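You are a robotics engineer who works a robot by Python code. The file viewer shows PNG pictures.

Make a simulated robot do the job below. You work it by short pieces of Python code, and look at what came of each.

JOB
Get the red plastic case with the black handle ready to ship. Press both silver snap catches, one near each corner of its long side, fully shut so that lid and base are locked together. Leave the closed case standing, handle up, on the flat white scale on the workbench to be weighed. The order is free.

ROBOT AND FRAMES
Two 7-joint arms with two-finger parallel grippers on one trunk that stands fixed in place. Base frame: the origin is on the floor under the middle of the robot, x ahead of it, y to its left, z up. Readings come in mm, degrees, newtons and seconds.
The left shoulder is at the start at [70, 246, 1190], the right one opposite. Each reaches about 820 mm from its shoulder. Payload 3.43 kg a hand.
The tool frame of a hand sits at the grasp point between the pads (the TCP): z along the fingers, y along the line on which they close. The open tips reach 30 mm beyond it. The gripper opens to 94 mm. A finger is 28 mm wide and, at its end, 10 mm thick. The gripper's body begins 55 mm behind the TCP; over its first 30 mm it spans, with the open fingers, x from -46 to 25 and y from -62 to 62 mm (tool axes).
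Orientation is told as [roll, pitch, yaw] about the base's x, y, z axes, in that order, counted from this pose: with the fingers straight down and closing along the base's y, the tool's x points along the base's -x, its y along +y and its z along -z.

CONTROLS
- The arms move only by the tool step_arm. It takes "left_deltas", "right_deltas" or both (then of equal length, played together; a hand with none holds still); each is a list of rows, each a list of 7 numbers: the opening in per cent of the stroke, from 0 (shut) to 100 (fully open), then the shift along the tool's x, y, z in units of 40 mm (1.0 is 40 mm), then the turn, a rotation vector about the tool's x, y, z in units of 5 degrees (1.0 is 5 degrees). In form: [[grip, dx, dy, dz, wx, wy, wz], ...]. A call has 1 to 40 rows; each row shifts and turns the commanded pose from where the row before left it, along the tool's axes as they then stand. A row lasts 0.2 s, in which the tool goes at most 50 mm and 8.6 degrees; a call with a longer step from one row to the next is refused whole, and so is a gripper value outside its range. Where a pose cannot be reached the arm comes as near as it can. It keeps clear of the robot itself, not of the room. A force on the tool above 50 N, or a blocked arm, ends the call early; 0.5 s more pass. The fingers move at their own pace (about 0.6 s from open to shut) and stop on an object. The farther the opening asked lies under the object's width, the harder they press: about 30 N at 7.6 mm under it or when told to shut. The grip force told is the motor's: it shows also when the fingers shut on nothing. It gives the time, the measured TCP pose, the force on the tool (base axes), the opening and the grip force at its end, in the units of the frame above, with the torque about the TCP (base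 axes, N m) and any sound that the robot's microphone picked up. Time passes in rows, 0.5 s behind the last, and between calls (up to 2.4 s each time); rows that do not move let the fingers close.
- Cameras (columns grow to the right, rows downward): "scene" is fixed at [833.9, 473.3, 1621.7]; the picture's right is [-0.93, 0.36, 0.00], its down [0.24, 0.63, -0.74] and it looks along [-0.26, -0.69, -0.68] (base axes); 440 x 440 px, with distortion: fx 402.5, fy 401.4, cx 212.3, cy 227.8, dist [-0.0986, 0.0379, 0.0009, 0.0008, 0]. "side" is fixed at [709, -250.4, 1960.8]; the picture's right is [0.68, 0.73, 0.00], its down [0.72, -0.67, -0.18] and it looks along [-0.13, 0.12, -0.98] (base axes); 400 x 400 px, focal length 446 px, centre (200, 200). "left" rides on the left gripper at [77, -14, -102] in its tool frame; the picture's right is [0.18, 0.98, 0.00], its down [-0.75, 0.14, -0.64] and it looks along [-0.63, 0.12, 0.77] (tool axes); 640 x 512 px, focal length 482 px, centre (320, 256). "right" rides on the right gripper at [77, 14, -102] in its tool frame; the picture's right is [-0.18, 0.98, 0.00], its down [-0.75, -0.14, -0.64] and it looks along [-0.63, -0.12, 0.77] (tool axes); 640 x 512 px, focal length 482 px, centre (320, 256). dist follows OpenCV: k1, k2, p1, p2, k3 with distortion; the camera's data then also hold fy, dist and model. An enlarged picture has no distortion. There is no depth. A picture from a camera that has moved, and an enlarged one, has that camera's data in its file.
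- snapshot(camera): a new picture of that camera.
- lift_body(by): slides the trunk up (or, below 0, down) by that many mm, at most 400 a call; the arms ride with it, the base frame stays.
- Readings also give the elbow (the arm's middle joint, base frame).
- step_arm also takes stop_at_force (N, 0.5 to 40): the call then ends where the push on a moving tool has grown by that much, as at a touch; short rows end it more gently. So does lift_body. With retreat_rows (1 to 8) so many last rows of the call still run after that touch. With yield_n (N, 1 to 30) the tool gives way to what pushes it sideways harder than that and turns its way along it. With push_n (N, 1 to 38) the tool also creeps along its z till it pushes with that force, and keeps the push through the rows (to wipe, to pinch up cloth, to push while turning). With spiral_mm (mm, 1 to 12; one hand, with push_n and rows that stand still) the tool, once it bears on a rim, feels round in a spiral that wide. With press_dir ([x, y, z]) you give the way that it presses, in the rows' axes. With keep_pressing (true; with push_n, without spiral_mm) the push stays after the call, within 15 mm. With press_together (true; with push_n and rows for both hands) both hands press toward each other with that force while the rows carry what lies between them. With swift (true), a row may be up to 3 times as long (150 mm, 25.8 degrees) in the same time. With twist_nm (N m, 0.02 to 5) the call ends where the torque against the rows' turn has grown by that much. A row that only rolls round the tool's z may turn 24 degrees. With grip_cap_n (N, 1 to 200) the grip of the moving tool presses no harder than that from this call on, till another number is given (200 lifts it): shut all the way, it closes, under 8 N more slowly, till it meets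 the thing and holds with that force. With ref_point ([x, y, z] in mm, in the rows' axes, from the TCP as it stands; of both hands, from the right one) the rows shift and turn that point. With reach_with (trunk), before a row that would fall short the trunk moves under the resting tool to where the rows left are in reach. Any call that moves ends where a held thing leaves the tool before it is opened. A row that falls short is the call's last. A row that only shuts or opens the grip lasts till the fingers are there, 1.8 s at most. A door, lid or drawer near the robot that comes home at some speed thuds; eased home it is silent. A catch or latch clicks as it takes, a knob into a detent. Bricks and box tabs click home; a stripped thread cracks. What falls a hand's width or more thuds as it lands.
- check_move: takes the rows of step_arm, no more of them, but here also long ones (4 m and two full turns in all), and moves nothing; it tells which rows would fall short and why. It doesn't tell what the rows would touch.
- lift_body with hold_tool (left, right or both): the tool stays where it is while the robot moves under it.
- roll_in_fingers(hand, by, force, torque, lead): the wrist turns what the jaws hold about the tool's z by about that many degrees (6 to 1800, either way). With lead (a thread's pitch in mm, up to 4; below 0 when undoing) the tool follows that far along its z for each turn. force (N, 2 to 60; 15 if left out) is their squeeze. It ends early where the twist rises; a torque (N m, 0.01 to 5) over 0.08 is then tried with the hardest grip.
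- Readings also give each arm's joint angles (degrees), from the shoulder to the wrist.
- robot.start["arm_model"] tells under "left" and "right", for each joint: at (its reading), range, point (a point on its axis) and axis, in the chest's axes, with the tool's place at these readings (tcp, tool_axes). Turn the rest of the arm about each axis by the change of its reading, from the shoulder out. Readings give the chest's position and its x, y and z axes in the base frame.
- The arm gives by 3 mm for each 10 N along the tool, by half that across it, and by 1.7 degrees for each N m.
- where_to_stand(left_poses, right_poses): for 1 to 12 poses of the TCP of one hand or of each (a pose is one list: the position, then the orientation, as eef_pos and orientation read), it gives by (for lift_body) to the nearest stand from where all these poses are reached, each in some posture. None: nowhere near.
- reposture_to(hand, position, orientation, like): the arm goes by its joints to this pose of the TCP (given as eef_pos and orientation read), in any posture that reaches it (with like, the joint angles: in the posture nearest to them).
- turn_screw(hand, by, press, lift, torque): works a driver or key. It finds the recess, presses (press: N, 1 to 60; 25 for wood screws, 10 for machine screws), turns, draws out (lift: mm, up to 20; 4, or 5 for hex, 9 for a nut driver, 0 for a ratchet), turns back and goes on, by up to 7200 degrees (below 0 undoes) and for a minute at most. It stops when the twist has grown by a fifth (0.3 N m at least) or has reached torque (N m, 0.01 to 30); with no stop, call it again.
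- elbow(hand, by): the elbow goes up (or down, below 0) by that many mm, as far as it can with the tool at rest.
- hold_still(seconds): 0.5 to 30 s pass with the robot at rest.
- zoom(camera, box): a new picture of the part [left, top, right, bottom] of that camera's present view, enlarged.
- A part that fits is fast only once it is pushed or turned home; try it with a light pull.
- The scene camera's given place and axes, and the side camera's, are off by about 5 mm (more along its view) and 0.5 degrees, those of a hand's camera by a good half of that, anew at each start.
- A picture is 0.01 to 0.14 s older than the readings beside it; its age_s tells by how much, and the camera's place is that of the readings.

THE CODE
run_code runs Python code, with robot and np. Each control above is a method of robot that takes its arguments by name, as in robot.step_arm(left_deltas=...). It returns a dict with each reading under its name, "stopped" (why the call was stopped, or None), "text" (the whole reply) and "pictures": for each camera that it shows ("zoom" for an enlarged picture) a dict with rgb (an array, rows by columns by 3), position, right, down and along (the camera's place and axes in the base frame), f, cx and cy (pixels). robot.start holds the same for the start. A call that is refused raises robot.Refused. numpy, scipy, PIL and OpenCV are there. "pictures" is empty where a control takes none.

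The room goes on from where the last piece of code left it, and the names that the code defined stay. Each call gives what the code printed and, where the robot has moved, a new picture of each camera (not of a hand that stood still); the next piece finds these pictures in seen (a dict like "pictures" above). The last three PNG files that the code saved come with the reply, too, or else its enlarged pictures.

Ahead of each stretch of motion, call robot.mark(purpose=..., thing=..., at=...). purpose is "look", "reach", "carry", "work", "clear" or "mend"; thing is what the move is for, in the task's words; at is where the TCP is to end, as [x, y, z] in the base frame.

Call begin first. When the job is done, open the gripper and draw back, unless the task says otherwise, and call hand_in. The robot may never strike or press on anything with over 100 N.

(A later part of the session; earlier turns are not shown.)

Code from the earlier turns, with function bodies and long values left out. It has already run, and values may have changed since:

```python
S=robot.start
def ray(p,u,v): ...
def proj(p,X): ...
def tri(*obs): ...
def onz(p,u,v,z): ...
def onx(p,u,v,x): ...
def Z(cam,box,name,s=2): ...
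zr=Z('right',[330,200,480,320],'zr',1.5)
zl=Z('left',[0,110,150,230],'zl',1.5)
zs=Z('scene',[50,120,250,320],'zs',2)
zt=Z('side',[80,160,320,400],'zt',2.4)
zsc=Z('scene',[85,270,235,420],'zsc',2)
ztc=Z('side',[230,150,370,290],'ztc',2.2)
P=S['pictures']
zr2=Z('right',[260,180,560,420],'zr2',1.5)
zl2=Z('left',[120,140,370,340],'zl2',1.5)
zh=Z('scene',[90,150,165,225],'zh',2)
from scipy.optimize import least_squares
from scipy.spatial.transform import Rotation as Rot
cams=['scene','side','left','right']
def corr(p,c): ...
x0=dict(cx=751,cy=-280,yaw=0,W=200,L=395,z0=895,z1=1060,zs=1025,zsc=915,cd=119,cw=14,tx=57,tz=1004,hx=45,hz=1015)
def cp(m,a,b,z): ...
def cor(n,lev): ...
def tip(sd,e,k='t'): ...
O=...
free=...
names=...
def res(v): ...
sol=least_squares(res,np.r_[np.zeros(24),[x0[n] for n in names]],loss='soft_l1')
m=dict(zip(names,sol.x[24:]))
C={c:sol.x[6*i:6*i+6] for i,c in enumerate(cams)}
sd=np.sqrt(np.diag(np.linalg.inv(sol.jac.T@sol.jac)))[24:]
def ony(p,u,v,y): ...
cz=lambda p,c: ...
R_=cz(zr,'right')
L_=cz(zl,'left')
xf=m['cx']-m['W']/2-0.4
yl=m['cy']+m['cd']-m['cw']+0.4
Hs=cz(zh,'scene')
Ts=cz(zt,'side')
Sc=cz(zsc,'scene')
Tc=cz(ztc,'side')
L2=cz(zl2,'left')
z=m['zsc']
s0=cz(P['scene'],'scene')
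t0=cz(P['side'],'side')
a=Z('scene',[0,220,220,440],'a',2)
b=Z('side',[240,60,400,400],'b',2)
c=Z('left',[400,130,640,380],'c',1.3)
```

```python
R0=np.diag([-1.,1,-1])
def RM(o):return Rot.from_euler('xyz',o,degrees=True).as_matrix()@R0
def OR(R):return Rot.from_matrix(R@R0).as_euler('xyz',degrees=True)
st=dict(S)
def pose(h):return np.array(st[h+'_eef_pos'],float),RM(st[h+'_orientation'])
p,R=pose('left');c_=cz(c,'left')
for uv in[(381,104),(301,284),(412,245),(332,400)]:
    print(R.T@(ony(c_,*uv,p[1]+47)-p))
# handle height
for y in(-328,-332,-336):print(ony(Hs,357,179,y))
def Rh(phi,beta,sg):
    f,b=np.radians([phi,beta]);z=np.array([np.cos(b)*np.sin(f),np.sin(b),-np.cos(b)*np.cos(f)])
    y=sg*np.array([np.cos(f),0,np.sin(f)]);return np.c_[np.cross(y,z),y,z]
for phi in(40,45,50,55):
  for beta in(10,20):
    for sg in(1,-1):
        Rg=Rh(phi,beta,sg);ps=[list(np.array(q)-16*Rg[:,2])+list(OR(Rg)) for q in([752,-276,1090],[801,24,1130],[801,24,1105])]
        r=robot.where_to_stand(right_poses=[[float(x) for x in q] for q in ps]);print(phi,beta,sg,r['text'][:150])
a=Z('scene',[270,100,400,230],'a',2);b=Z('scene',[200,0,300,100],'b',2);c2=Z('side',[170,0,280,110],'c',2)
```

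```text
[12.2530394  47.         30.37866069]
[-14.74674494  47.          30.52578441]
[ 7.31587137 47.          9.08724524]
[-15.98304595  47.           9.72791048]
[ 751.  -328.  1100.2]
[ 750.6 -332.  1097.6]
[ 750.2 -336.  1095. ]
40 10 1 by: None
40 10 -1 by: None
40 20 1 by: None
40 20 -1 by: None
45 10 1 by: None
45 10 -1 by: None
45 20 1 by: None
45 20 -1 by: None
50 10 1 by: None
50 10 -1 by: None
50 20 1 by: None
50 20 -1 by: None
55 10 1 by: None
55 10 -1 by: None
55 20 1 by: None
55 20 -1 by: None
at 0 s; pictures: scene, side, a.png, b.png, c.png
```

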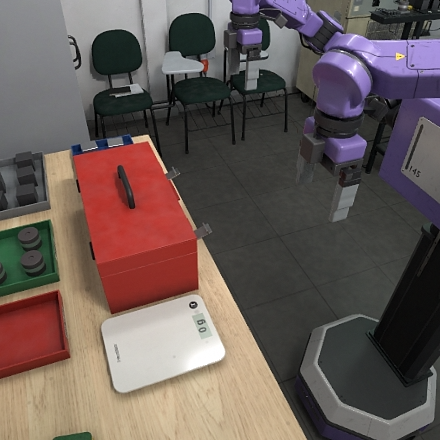

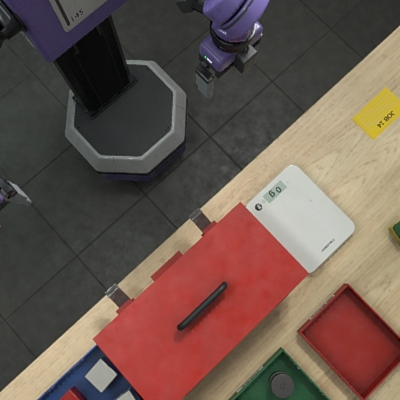

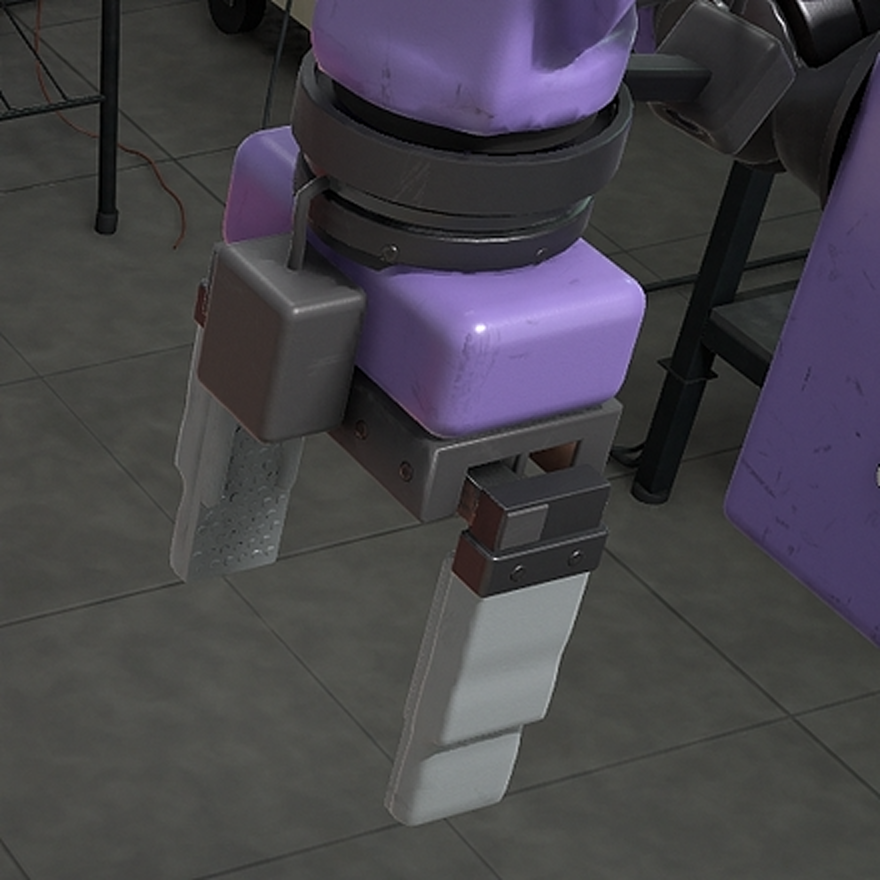

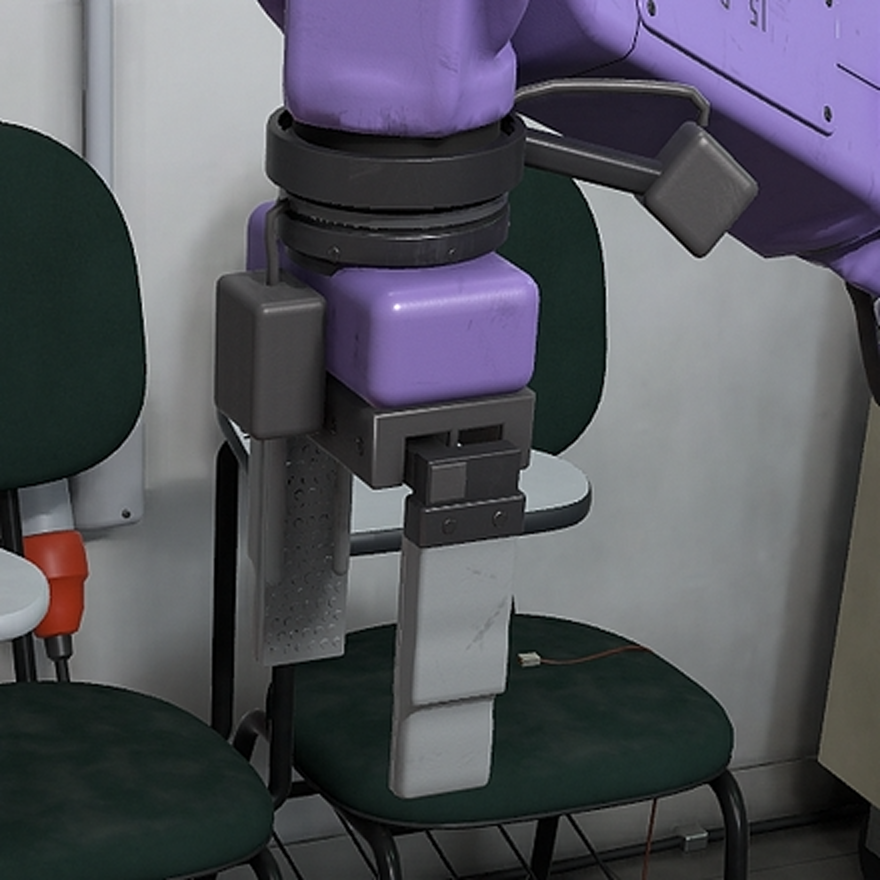

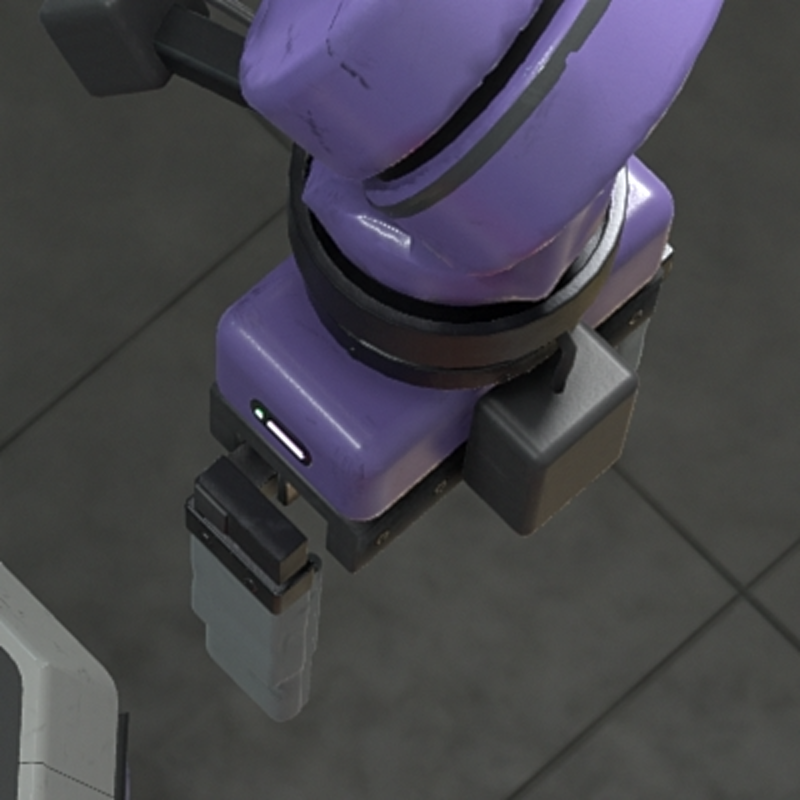

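```python
AM=S['arm_model']
def fk(h,q):
    M=AM[h];R=np.eye(3);t=np.zeros(3);pts=[]
    for i in range(7):
        a=np.array(M['axis'][i]);a=a/np.linalg.norm(a);pt=np.array(M['point'][i]);pts.append(R@pt+t)
        Ri=Rot.from_rotvec(a*np.radians(q[i]-M['at'][i])).as_matrix()
        t=t+R@(pt-Ri@pt);R=R@Ri
    return R@np.array(M['tcp'])+t,R@np.array(M['tool_axes']).T,pts
q=list(AM['right']['at'])
for e in(2,5,10,15,20,30,40):
    q[3]=e;_,_,pts=fk('right',q);print(e,np.linalg.norm(pts[5]-pts[1]).round(1))
def wts(h,L):
    r=robot.where_to_stand(**{h+'_poses':[[float(x) for x in list(p)+list(OR(R))] for p,R in L]});return r.get('by')
for phi in(45,50,55,60,65,70,80):
  for beta in(0,10,20,30):
    out=[]
    for sg in(1,-1):
        Rg=Rh(phi,beta,sg)
        for q in([752,-276,1090],[801,24,1105]):
            out.append(wts('right',[(np.array(q)-16*Rg[:,2],Rg)]))
    w=np.array(q)-206*Rg[:,2]
    print(phi,beta,out,np.hypot(w[0]-70,w[1]+246).round(0))
```

```text
2 625.0
5 626.0
10 626.8
15 626.5
20 624.9
30 618.2
40 606.9
45 0 [0.0, None, 0.0, None] 645.0
45 10 [0.0, None, 0.0, None] 633.0
45 20 [0.0, None, 0.0, None] 627.0
45 30 [0.0, None, 0.0, None] 627.0
50 0 [0.0, None, 0.0, None] 634.0
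50 10 [0.0, None, 0.0, None] 621.0
50 20 [0.0, None, 0.0, None] 616.0
50 30 [0.0, None, 0.0, None] 617.0
55 0 [0.0, None, 0.0, None] 624.0
55 10 [0.0, None, 0.0, None] 611.0
55 20 [0.0, None, 0.0, None] 606.0
55 30 [0.0, None, 0.0, None] 608.0
60 0 [0.0, None, 0.0, None] 615.0
60 10 [0.0, None, 0.0, None] 603.0
60 20 [0.0, None, 0.0, None] 598.0
60 30 [0.0, None, 0.0, None] 600.0
65 0 [0.0, None, 0.0, None] 608.0
65 10 [0.0, 0.0, 0.0, 0.0] 595.0
65 20 [0.0, 0.0, 0.0, 0.0] 590.0
65 30 [0.0, 0.0, 0.0, 0.0] 593.0
70 0 [0.0, None, 0.0, None] 601.0
70 10 [0.0, 0.0, 0.0, 0.0] 589.0
70 20 [0.0, 0.0, 0.0, 0.0] 584.0
70 30 [0.0, 0.0, 0.0, 0.0] 588.0
80 0 [0.0, 0.0, 0.0, 0.0] 593.0
80 10 [0.0, 0.0, 0.0, 0.0] 581.0
80 20 [0.0, 0.0, 0.0, 0.0] 576.0
80 30 [0.0, 0.0, 0.0, 0.0] 580.0
at 0 s; pictures: scene, side
```

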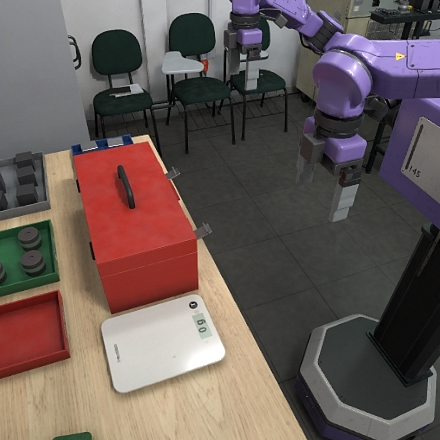

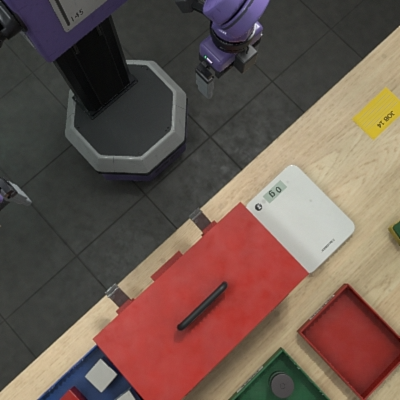

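```python
from scipy.spatial.transform import Slerp
def torows(p,R,seq):
    rows=[]
    for q,Q,g in seq:
        d=R.T@(np.array(q)-p)/40;w=np.degrees(Rot.from_matrix(R.T@Q).as_rotvec())/5
        rows.append([float(g)]+[float(x) for x in d]+[float(x) for x in w]);p=np.array(q,float);R=Q
    return rows
def bez(ctrl,Ra,Rb,ga,gb,n,ease=True,rfrac=1.0,gfrac=0.6):
    ctrl=[np.array(c,float) for c in ctrl];sl=Slerp([0,1],Rot.from_matrix([Ra,Rb]));seq=[]
    for i in range(1,n+1):
        t=i/n
        if ease:t=0.4*t+0.6*(3*t*t-2*t**3)
        c=ctrl
        while len(c)>1:c=[a*(1-t)+b*t for a,b in zip(c,c[1:])]
        seq.append((c[0],sl(min(1,t/rfrac)).as_matrix(),ga+(gb-ga)*min(1,t/gfrac)))
    return seq
p,R=pose('right')
for phi in(45,50,55,60):
  for sg in(1,-1):
    Rg=Rh(phi,15,sg);o=-16*Rg[:,2]
    seq=bez([p,np.array([752,-276,1090])+o],R,Rg,30,30,16)+bez([np.array([752,-276,1125])+o,np.array([801,24,1125])+o],Rg,Rg,30,30,10,False)+[(np.array([801,24,1105])+o,Rg,30)]
    r=robot.check_move(right_deltas=torows(p,R,seq));print(phi,sg,r['text'][:600])
```

```text
45 1 right hand would fall short: row 7, 8, 9, 10, 11, 12, 13, 14, 15, 16, 18, 19, 20, 21, 22, 23, 24, 25, 26, 27 (row 7: joint 3, 7 at its end (1 is at the shoulder); short by 20.0 mm and 5.0 degrees; no clear posture reaches the last pose from here; with reach_with the robot looks for a place from which the rows are in reach)
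45 -1 right hand would fall short: row 26 (row 26: the arm is stretched; short by 13.0 mm and 0.0 degrees; the last pose is in reach with the trunk moved by 50.0 mm; with reach_with the robot looks for a place from which the rows are in reach)
50 1 right hand would fall short: row 7, 8, 9, 10, 11, 12, 13, 14, 15, 16, 17, 18, 19, 20, 21, 22, 23, 24, 25, 26, 27 (row 7: joint 3, 7 at its end (1 is at the shoulder); short by 29.0 mm and 7.0 degrees; another posture of the arm reaches the last pose; with reach_with the robot looks for a place from which the rows are in reach)
50 -1 every row is in reach
55 1 right hand would fall short: row 6, 7, 8, 9, 10, 11, 12, 13, 14, 15, 16, 17, 18, 19, 20, 21, 22, 23, 24, 25, 26, 27 (row 6: joint 3, 7 at its end (1 is at the shoulder); short by 6.0 mm and 2.0 degrees; another posture of the arm reaches the last pose; with reach_with the robot looks for a place from which the rows are in reach)
55 -1 every row is in reach
60 1 right hand would fall short: row 6, 7, 8, 9, 10, 11, 12, 13, 14, 15, 16, 17, 18, 19, 20, 21, 22, 23, 24, 25, 26 (row 6: joint 3, 7 at its end (1 is at the shoulder); short by 10.0 mm and 3.0 degrees; another posture of the arm reaches the last pose; with reach_with the robot looks for a place from which the rows are in reach)
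60 -1 every row is in reach
at 0 s; pictures: scene, side
```

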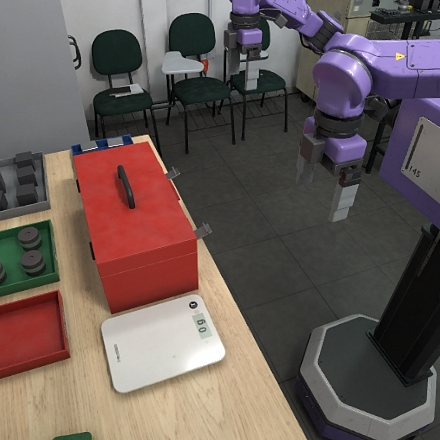

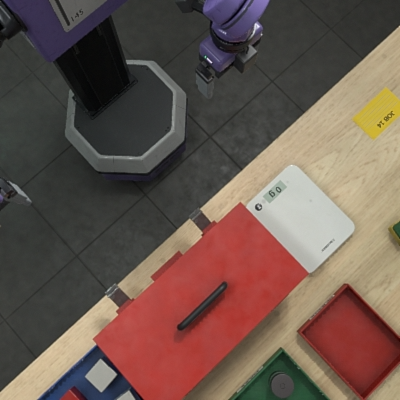

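```python
Rz=lambda a:Rot.from_euler('z',a,degrees=True).as_matrix()
RcR=Rh(65,0,-1);ER=np.array([0,-6,30.])
RcL=Rh(65,0,1);EL=np.array([0,6,30.])
RsL=Rz(-35)@Rh(55,0,1);ES=np.array([0,-8,28.])
yR=m['cy']-m['cd']+0.4;yL=m['cy']+m['cd']+0.4
pr,Rr=pose('right');pl,Rl=pose('left')
tR=np.array([578,yR,980])-RcR@ER
tL=np.array([688,-235,1069])-RsL@ES
n=18
sR=bez([pr,[470,-405,1040],tR],Rr,RcR,100,0,n)
sL=bez([pl,[610,-160,1190],tL],Rl,RsL,100,0,n)
print(tR,tL)
print(robot.check_move(right_deltas=torows(pr,Rr,sR),left_deltas=torows(pl,Rl,sL))['text'])
def arc(y,Rc,E,angs,H=(640.5,986),r=36,t=2.5):
    return [(np.array([H[0]-r*np.cos(a)-t*np.sin(a),y,H[1]+r*np.sin(a)-t*np.cos(a)])-Rc@E,Rc,0) for a in np.radians(angs)]
aR=arc(yR,RcR,ER,[0,30,60,90]);Rg=Rh(52,15,-1);o=-16*Rg[:,2]
s2=sR+aR+bez([aR[-1][0],[560,-390,1150],[660,-300,1160],np.array([752,-276,1090])+o],RcR,Rg,0,30,8)+bez([np.array([752,-276,1125])+o,np.array([801,24,1125])+o],Rg,Rg,30,30,8,False)+[(np.array([801,24,1105])+o,Rg,30)]
print(robot.check_move(right_deltas=torows(pr,Rr,s2))['text'])
aL=arc(yL,RcL,EL,[0,30,60,90])
s3=sL+bez([tL,tL+[-60,30,50],[490,-156,1060],np.array([578,yL,980])-RcL@EL],RsL,RcL,0,0,10)+aL
print(robot.check_move(left_deltas=torows(pl,Rl,s3))['text'])
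for rows in(torows(pr,Rr,sR),torows(pl,Rl,sL)):
    A=np.array(rows);print(np.linalg.norm(A[:,1:4],axis=1).max()*40,np.linalg.norm(A[:,4:],axis=1).max()*5)
```

```text
[ 548.27505682 -396.28884945  987.24070113] [ 672.97048848 -224.47622274 1091.61335657]
every row is in reach
every row is in reach
every row is in reach
23.15061626618799 7.698645863619187
27.85193064317618 9.477273473720366
at 0 s; pictures: scene, side
```

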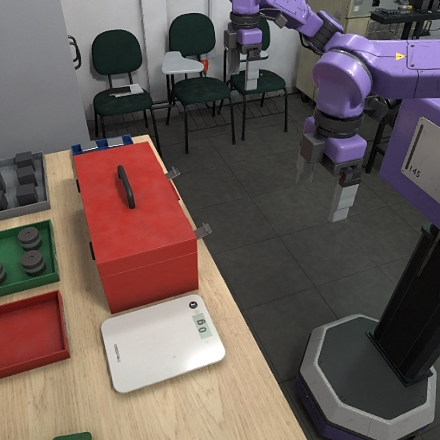

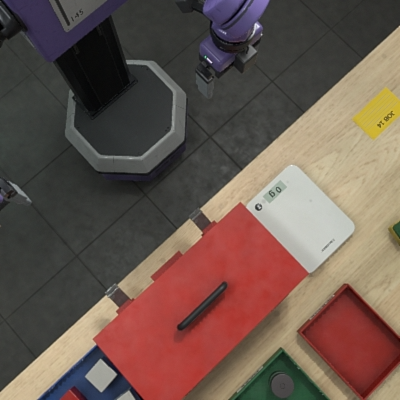

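```python
def go(right=None,left=None,**kw):
    a={}
    if right is not None:a['right_deltas']=torows(*pose('right'),right)
    if left is not None:a['left_deltas']=torows(*pose('left'),left)
    r=robot.step_arm(**a,**kw);st.update({k:v for k,v in r.items() if k!='pictures'});print(r['text']);return r
n=21
sR=bez([pr,[470,-405,1040],tR],Rr,RcR,100,0,n)
sL=bez([pl,[610,-160,1190],tL],Rl,RsL,100,0,n)
robot.mark(purpose='reach',thing='right silver snap catch of the red case (left hand to the lid, to steady it)',at=[float(x) for x in tR])
r=go(right=sR,left=sL)
```

```text
time_s: 4.8
left_eef_pos: [673.9, -223.5, 1090.2]
left_orientation: [55.0, -0.1, -125.2]
left_ft_force: [0.4, 0.0, -0.5]
left_torque: [-0.05, -0.01, 0.0]
left_gripper_width: 0.0
left_grasp_force: 21.2
left_joint angles: [105.4, -22.0, 57.3, 38.3, -71.3, -33.6, -45.0]
left_elbow: [325.0, 111.4, 1243.1]
right_eef_pos: [546.8, -397.3, 987.0]
right_orientation: [-64.9, 0.0, 89.9]
right_ft_force: [-1.2, 1.8, 0.0]
right_torque: [0.01, -0.03, -0.01]
right_gripper_width: 0.0
right_grasp_force: 23.1
right_joint angles: [131.5, 92.6, 27.9, 120.9, 0.1, 35.1, 160.9]
right_elbow: [86.9, -536.7, 1171.1]
left joints allow a turn about the tool's z of: [130.0, -30.0]
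right joints allow a turn about the tool's z of: [80.0, -330.0]
trunk travel left (down, up): [-770.0, 70.0]
chest position: [0.4, -0.6, 1189.0]
chest axes: [[1.0, 0.0, -0.0004], [0.0, 1.0, 0.0003], [0.0004, -0.0003, 1.0]]
at 5 s; pictures: scene, right, left, side
```

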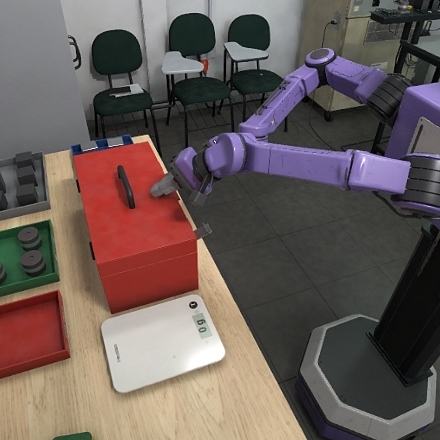

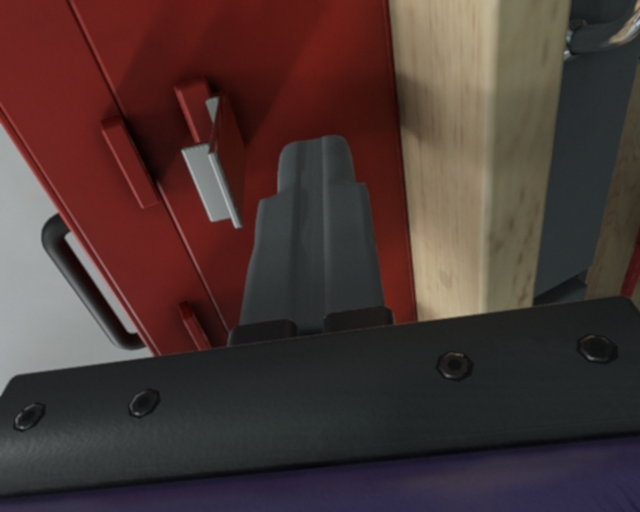

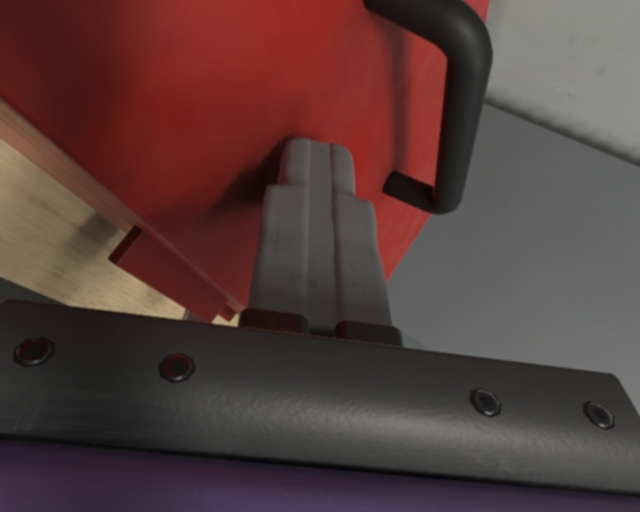

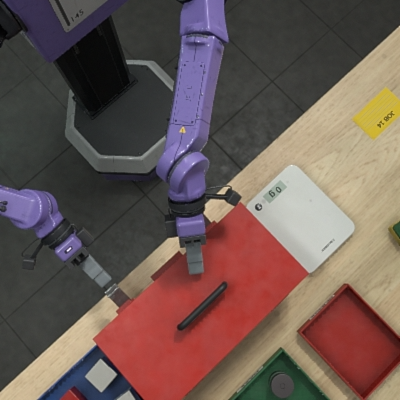

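```python
V1=dict(seen)
r1=Z('right',[90,60,370,284],'r1',1.5)
l1=Z('left',[250,0,530,224],'l1',1.5)
r1h=Z('right',[10,200,210,360],'r1h',1.5)
```

```text
at 5 s; pictures: r1.png, l1.png, r1h.png
```

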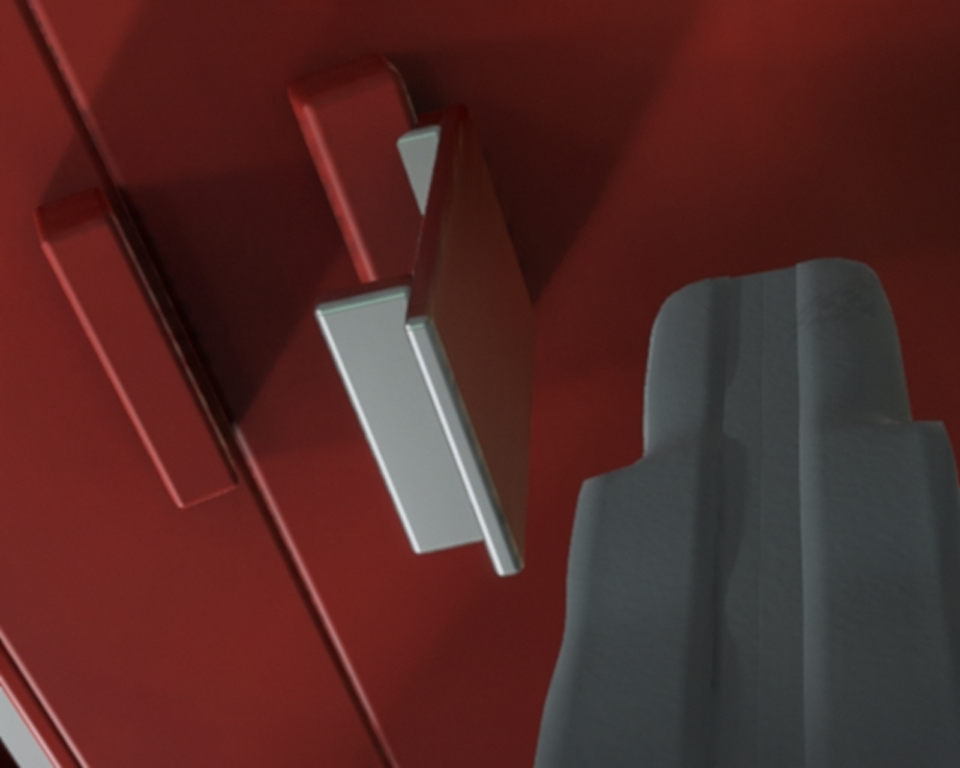

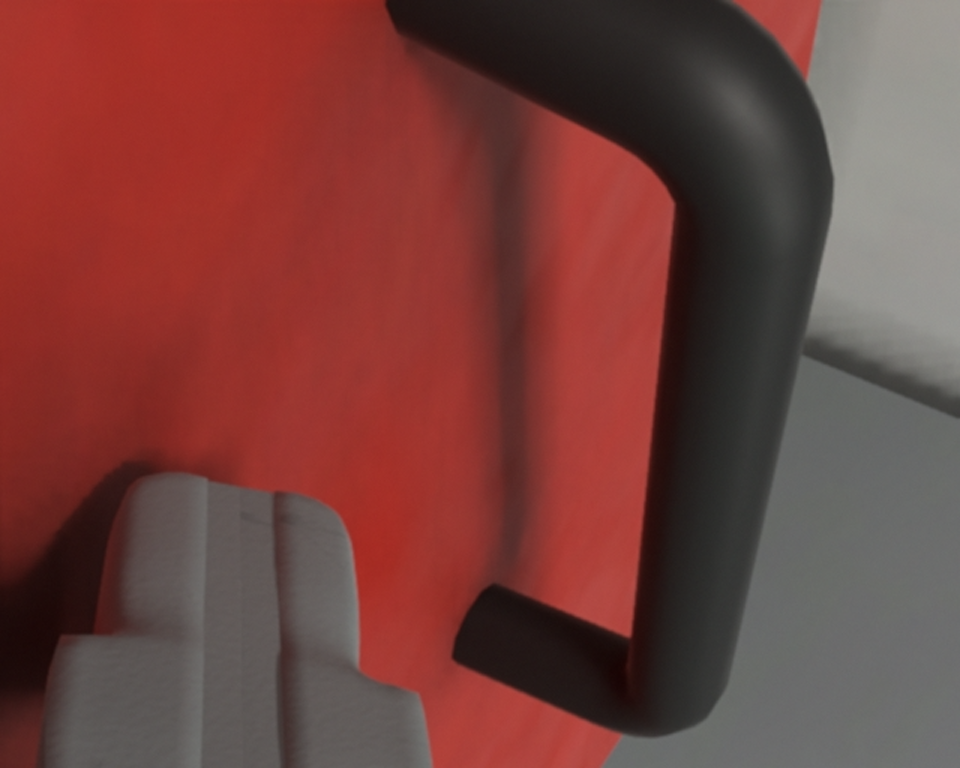

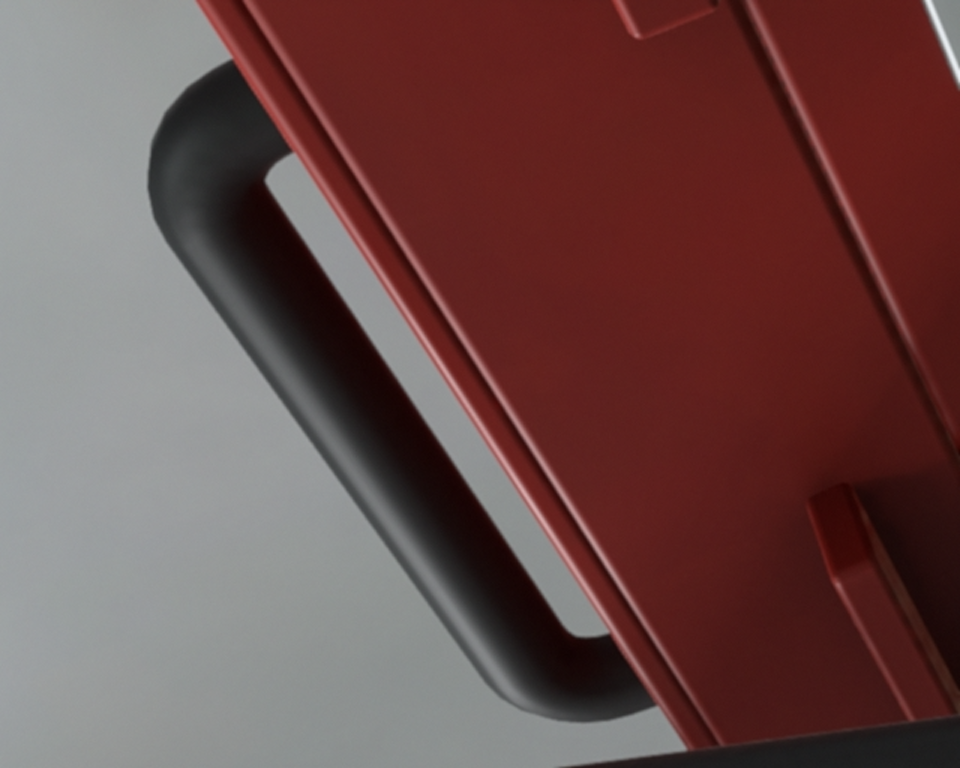

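```python
print('tip -y',tri((r1,406,323),(zr,290,214)),'tip +y',tri((r1,499,575),(zr,501,180)))
print('hook',tri((r1,317,311),(zr,303,302)),tri((r1,417,554),(zr,514,271)))
print('keeper top',tri((r1,42,243),(zr,326,594)),tri((r1,182,508),(zr,578,560)),tri((r1,34,211),(zr,336,647)))
print('block',tri((r1,297,106),(zr,281,460)))
print('knuckle',tri((r1,399,140),(zr,318,412)))
y=tri((r1,406,323),(zr,290,214))[0][1]
print('plate outer',ony(r1,430,319,y),ony(r1,467,104,y),ony(r1,445,110,y),ony(r1,439,128,y))
p,R=pose('right')
print('finger',[ (R.T@(ony(r1,u,v,p[1]-13)-p)).round(1) for u,v in[(762,272),(700,281),(668,300),(652,330),(644,458),(583,482)]])
# bar: line along y seen by two cameras
def bar(v):
    x,z,rad=v;out=[]
    for p_,pts in((l1,[(676,210),(636,610),(828,215),(730,670)]),(r1h,[(268,186),(560,626),(175,247),(485,668)])):
        for u,w in pts:
            o,d=ray(p_,u,w);nn=np.cross(d,[0.0035,1,0]);nn/=np.linalg.norm(nn);out.append(abs(nn@(np.array([x,-276,z])-o))-rad)
    for u,w in[(400,222),(495,465),(370,345),(425,495)]:
        o,d=ray(Hs,u,w);nn=np.cross(d,[0.0035,1,0]);nn/=np.linalg.norm(nn);out.append((abs(nn@(np.array([x,-276,z])-o))-rad)*.5)
    return out
s_=least_squares(bar,[752,1090,7]);print(s_.x,np.round(s_.fun,1))
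print('foot',onx(l1,472,622,s_.x[0]),onx(l1,455,658,s_.x[0]),onx(l1,495,585,s_.x[0]),onx(l1,400,33,s_.x[0]))
```

```text
tip -y (array([ 593.4, -409.5, 1002.3]), [0.4, 0.4]) tip +y (array([ 593.2, -380.5, 1002.3]), [0.6, 0.6])
hook (array([ 603.9, -409.3, 1008.8]), [0.2, 0.2]) (array([ 604.1, -380.1, 1008.7]), [0.3, 0.3])
keeper top (array([ 639.1, -412.1, 1030.9]), [0.2, 0.2]) (array([ 639.6, -376.8, 1030.5]), [0.3, 0.3]) (array([ 650.1, -411.9, 1030.9]), [0.3, 0.3])
block (array([ 640.6, -416.2, 1000.3]), [0.5, 0.5])
knuckle (array([ 640.2, -409.4,  991.1]), [0.2, 0.2])
plate outer [ 593.4 -409.5 1000.2] [ 644.4 -409.5  981.7] [ 645.  -409.5  984.3] [ 639.9 -409.5  986.4]
finger [array([12.9, -0.6, 32.7]), array([12.9, -6.2, 33.1]), array([12.9, -8.9, 30.5]), array([ 13. , -10.1,  25.6]), array([13. , -9.3,  5.5]), array([ 13. , -13.9,   3.6])]
[ 749.93690369 1094.82762905    6.62573414] [ 0.9  1.1 -0.6 -0.7 -1.  -1.3  1.1  0.2 -1.1 -0.9  1.3  1.2]
foot [ 749.9 -343.9 1058.1] [ 749.9 -359.8 1053.9] [ 749.9 -328.6 1062.9] [ 749.9 -230.8 1055.7]
at 5 s; pictures: none, as the robot has not moved
```

```python
pl,Rl=pose('left')
robot.mark(purpose='work',thing='lid of the red case (hold it down and steady)',at=[float(pl[0]),float(pl[1]),float(pl[2]-8)])
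r=go(left=[(pl,Rl,0)]*7,push_n=20,press_dir=[float(x) for x in Rl.T@[0,0,-1]],keep_pressing=True)
```

```text
time_s: 6.3
left_eef_pos: [673.2, -223.0, 1086.4]
left_orientation: [56.5, 0.1, -125.2]
left_ft_force: [1.0, -0.3, 18.9]
left_mean force: [1.98, -1.18, 12.28]
left_still pressing with: 20
left_torque: [-0.26, -0.33, -0.04]
left_gripper_width: 0.0
left_grasp_force: 21.1
left_joint angles: [105.1, -22.3, 54.9, 38.7, -73.3, -30.7, -43.0]
left_elbow: [323.7, 114.6, 1240.9]
right_eef_pos: [545.3, -395.3, 988.1]
right_orientation: [-65.0, 0.0, 89.9]
right_ft_force: [0.5, -0.3, 0.9]
right_mean force: [0.07, 0.14, 0.22]
right_torque: [-0.01, 0.0, 0.02]
right_gripper_width: 0.0
right_grasp_force: 22.8
right_joint angles: [131.5, 92.6, 27.9, 120.9, 0.0, 35.0, 161.1]
right_elbow: [86.9, -536.7, 1171.1]
left joints allow a turn about the tool's z of: [130.0, -10.0]
trunk travel left (down, up): [-770.0, 70.0]
chest position: [-3.3, 1.4, 1189.8]
chest axes: [[1.0, 0.0001, 0.0024], [-0.0001, 1.0, -0.0006], [-0.0024, 0.0006, 1.0]]
at 6 s; pictures: scene, left, side
```

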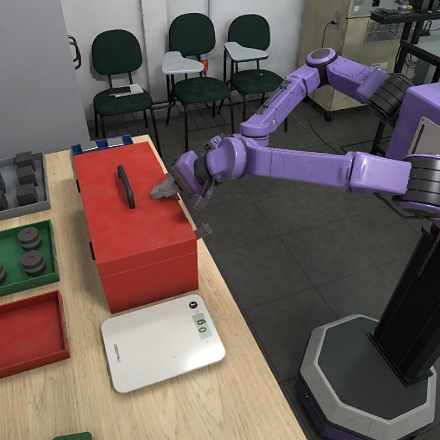

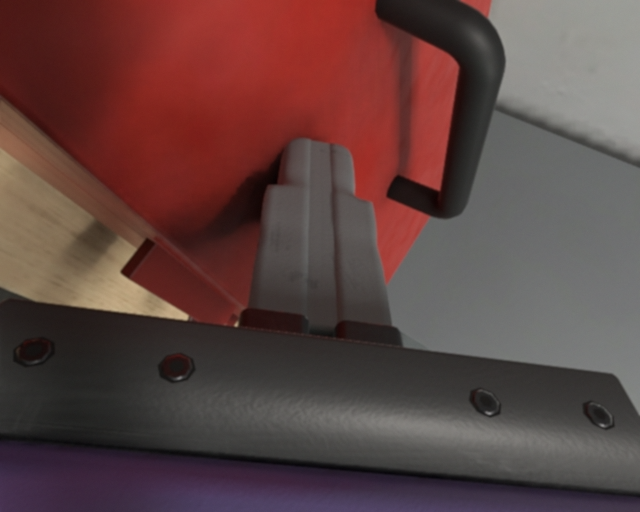

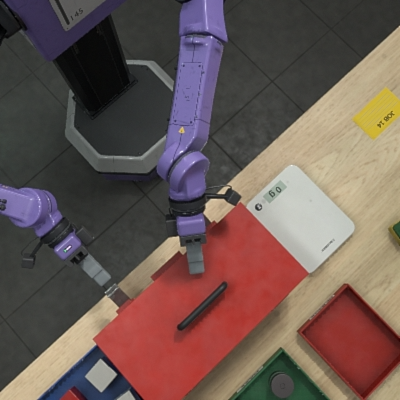

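```python
ER=np.array([0,-7,32.]);EL=np.array([0,7,32.]);HH=(643.7,989.5);yR=-395
seq=[(np.array([590,yR,982])-RcR@ER,RcR,0),(np.array([600,yR,986])-RcR@ER,RcR,0)]+arc(yR,RcR,ER,[18,30,42,54,64,72,78,84],H=HH,r=40,t=7.5)
seq+=[(np.array([x,yR,1029.5])-RcR@ER,RcR,0) for x in(635,637,639,641,642.5)]
robot.mark(purpose='work',thing='right silver snap catch (press it shut)',at=[float(x) for x in seq[-3][0]])
r=go(right=seq,stop_at_force=18)
```

```text
time_s: 11.0
left_eef_pos: [674.3, -222.7, 1084.9]
left_orientation: [56.7, 0.2, -124.7]
left_ft_force: [8.1, -2.9, 19.5]
left_still pressing with: 20
left_torque: [-0.31, -0.54, 0.14]
left_gripper_width: 0.0
left_grasp_force: 20.7
left_joint angles: [104.8, -22.7, 54.4, 38.0, -73.5, -30.6, -42.5]
left_elbow: [326.1, 111.4, 1239.5]
right_eef_pos: [607.4, -394.9, 1037.9]
right_orientation: [-65.0, -0.2, 90.1]
right_ft_force: [-12.2, 1.4, -1.0]
right_torque: [-0.02, 0.1, 0.04]
right_gripper_width: 0.0
right_grasp_force: 23.1
right_joint angles: [130.4, 77.3, 33.7, 111.1, 13.1, 32.3, 163.4]
right_elbow: [146.3, -521.9, 1226.1]
right joints allow a turn about the tool's z of: [10.0, -360.0]
trunk travel left (down, up): [-770.0, 70.0]
chest position: [-3.4, 0.1, 1188.6]
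chest axes: [[1.0, -0.0004, 0.0034], [0.0004, 1.0, -0.0003], [-0.0034, 0.0003, 1.0]]
heard: click
at 11 s; pictures: scene, right, side
```

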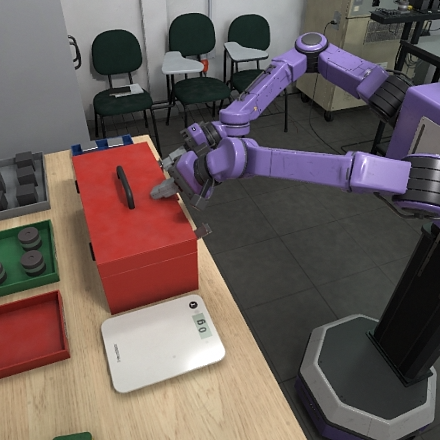

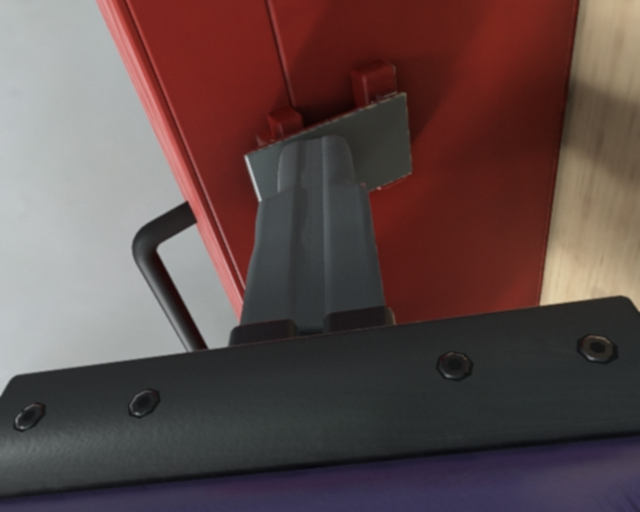

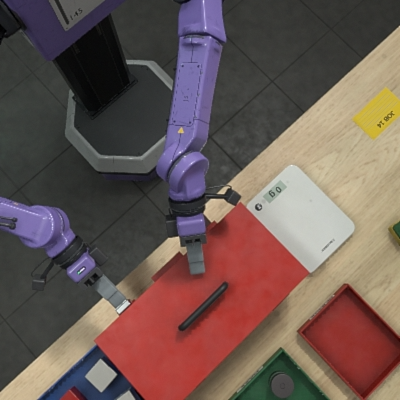

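```python
r2=Z('right',[220,40,440,216],'r2',1.5)
zt2=Z('side',[80,160,320,400],'zt2',2.4)
zs2=Z('scene',[50,120,250,320],'zs2',2)
```

```text
at 11 s; pictures: r2.png, zt2.png, zs2.png
```

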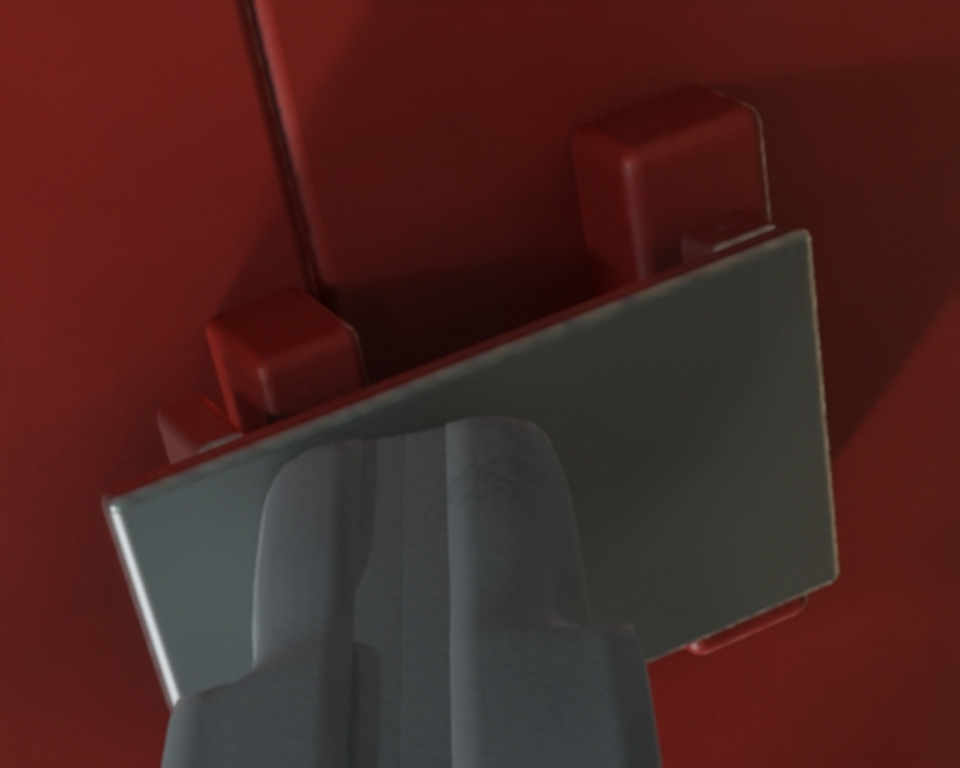

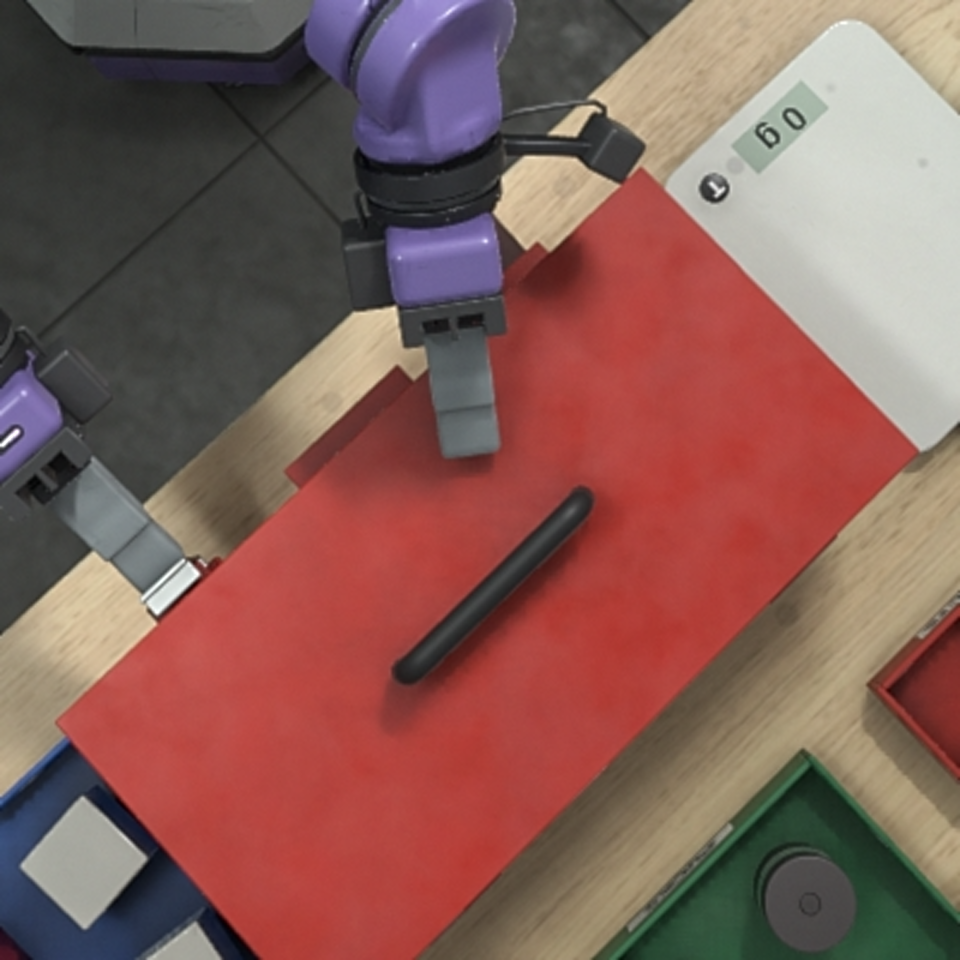

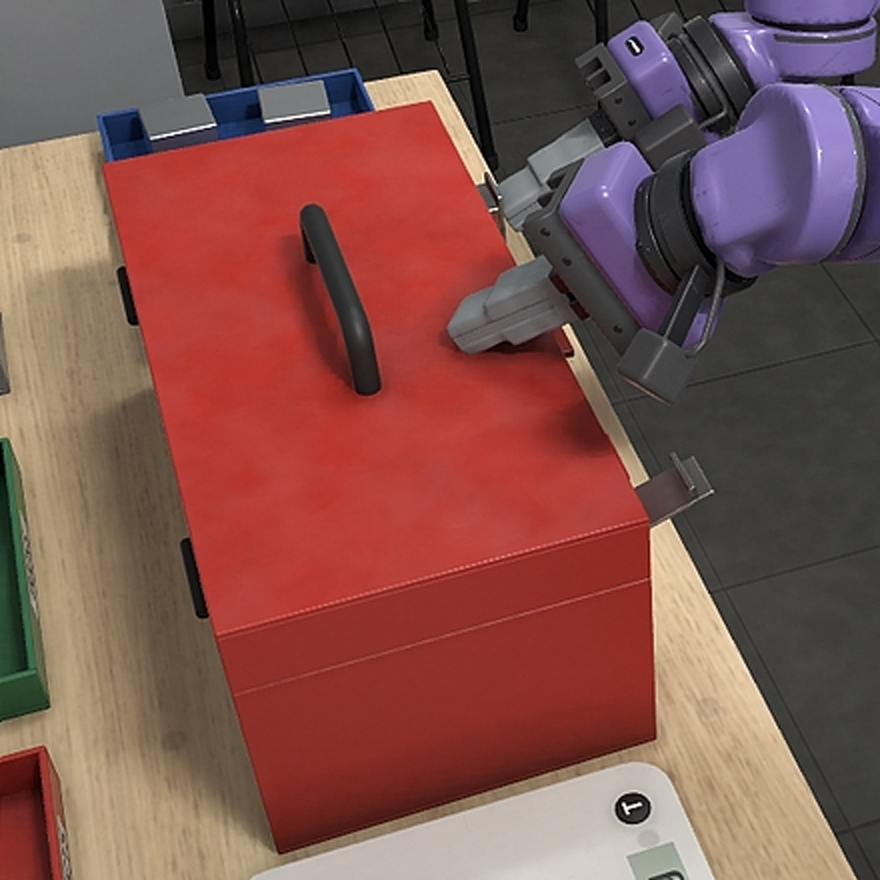

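```python
print('flap',ony(r2,112,508,-409.3),ony(r2,807,232,-409.3),'keeper',ony(r2,262,369,-412),ony(r2,207,323,-412),'block',ony(r2,628,162,-416.2),ony(r2,757,110,-416.2))
T2=cz(zt2,'side');print([onz(T2,u,v,m['z1']) for u,v in[(641,168),(918,454),(57,722)]],[onz(Ts,u,v,m['z1']) for u,v in[(641,168),(916,455),(52,716)]])
def handpts(h,g):
    w=g*.47;pts=[]
    for s in(1,-1):
        for x in(-14,0,14):
            for z,t in((31,0),(31,7),(26,10),(4,14),(-20,15),(-50,15)):pts.append([x,s*(w+t),z])
        for x in(-25,25):
            for z in(-55,-95):pts.append([x,s*50,z])
        for z in(-55,-95):pts.append([-46,s*16,z])
    for dx in(-15,25):
        for dy in(-15,15):
            for dz in(-25,10):pts.append([77+dx,(14 if h=='right' else -14)+dy,-102+dz])
    return np.array(pts,float)
def bd(P_,lo,hi):return np.linalg.norm(np.maximum(0,np.maximum(np.array(lo)-P_,P_-np.array(hi))),axis=1).min()
BAR=np.array([752,-275.5,1094.5]);Rg=Rz(0.3)@Rh(55,17,-1)
pr,Rr=pose('right');pl,Rl=pose('left');yL=-155
preG=BAR-50*Rg[:,2];preL=np.array([576,yL,982])-RcL@EL
n=14
sR=bez([pr,pr+[-55,0,35],preG-100*Rg[:,2]+[0,-20,0],preG],Rr,Rg,0,30,n,gfrac=.8)
sL=bez([pl,pl+[-45,35,55],[505,-155,1090],preL],Rl,RcL,0,0,n)
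for (a,A,ga),(b,B,gb) in zip(sR,sL):
    Pa=handpts('right',ga)@A.T+a;Pb=handpts('left',gb)@B.T+b
    print(a.round(),b.round(),round(bd(Pa,[651,-477,900],[853,-76,1062])),round(bd(Pb,[651,-477,900],[853,-76,1062])),round(bd(Pb,[593,-172,985],[651,-138,1031])),round(np.linalg.norm(Pa[:,None]-Pb[None],axis=2).min()))
o=-15*Rg[:,2]
print(robot.check_move(right_deltas=torows(pr,Rr,sR),left_deltas=torows(pl,Rl,sL))['text'])
```

```text
flap [ 636.5 -409.3 1044.8] [ 637.7 -409.3  989.9] keeper [ 642.5 -412.  1030.8] [ 653.2 -412.  1031. ] block [ 644.  -416.2 1000.3] [ 644.8 -416.2  989. ]
[array([ 652.9,  -77.2, 1059.6]), array([ 852.3,  -76.9, 1059.6]), array([ 655.6, -475.6, 1059.6])] [array([ 652.9,  -77.2, 1059.6]), array([ 851.9,  -78. , 1059.6]), array([ 651.8, -475.5, 1059.6])]
[ 602. -395. 1042.] [ 669. -219. 1091.] 18 6 48 131
[ 596. -394. 1049.] [ 660. -213. 1097.] 23 13 54 133
[ 591. -391. 1059.] [ 648. -207. 1103.] 27 19 59 133
[ 590. -387. 1071.] [ 633. -199. 1107.] 28 23 58 131
[ 592. -380. 1085.] [ 615. -191. 1107.] 31 25 56 125
[ 599. -372. 1100.] [ 596. -183. 1104.] 31 34 51 121
[ 610. -361. 1114.] [ 578. -176. 1095.] 30 47 43 118
[ 625. -350. 1125.] [ 561. -169. 1083.] 32 58 32 124
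[ 642. -337. 1133.] [ 549. -164. 1068.] 38 70 25 135
[ 659. -325. 1137.] [ 540. -160. 1051.] 40 78 24 145
[ 676. -314. 1137.] [ 537. -157. 1033.] 39 82 24 154
[ 692. -304. 1133.] [ 537. -156. 1015.] 35 82 24 159
[ 704. -296. 1127.] [ 540. -155. 1000.] 29 79 21 163
[ 713. -290. 1122.] [ 544. -155.  989.] 23 76 18 165
every row is in reach
at 11 s; pictures: scene, side
```

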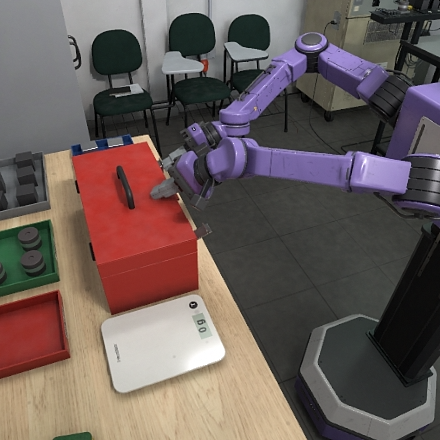

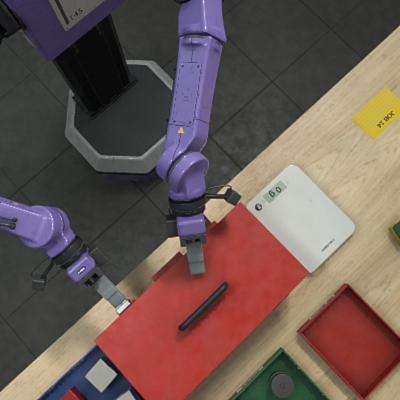

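```python
sL=bez([pl,pl+[-35,28,70],[500,-155,1095],preL+[0,0,3]],Rl,RcL,0,0,n)
robot.mark(purpose='reach',thing='black handle of the red case (left hand to the left snap catch)',at=[float(x) for x in BAR+o])
r=go(right=sR,left=sL)
print(preG,preL)
```

```text
time_s: 14.5
left_eef_pos: [539.4, -153.4, 985.2]
left_orientation: [63.4, 0.6, -90.4]
left_ft_force: [-0.7, 0.1, 0.2]
left_torque: [0.03, -0.03, 0.0]
left_gripper_width: 0.0
left_grasp_force: 20.9
left_joint angles: [101.3, -16.0, 60.4, 81.1, -111.7, -91.5, 53.4]
left_elbow: [341.0, 140.9, 1229.2]
right_eef_pos: [717.2, -290.4, 1119.2]
right_orientation: [-56.4, -9.2, 104.6]
right_ft_force: [-0.7, -0.4, -0.3]
right_torque: [0.02, 0.02, -0.02]
right_gripper_width: 27.0
right_grasp_force: 0.0
right_joint angles: [121.8, 49.3, 49.0, 82.2, 100.4, 24.6, 101.9]
right_elbow: [258.4, -448.1, 1284.7]
left joints allow a turn about the tool's z of: [90.0, -150.0]
right joints allow a turn about the tool's z of: [110.0, -270.0]
trunk travel left (down, up): [-770.0, 70.0]
chest position: [-0.8, -0.0, 1189.9]
chest axes: [[1.0, 0.0, 0.0002], [0.0, 1.0, 0.0002], [-0.0002, -0.0002, 1.0]]
[ 712.9091295  -290.32346682 1121.9256937 ] [ 544.03982298 -155.          989.17962987]
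at 15 s; pictures: scene, right, left, side
```

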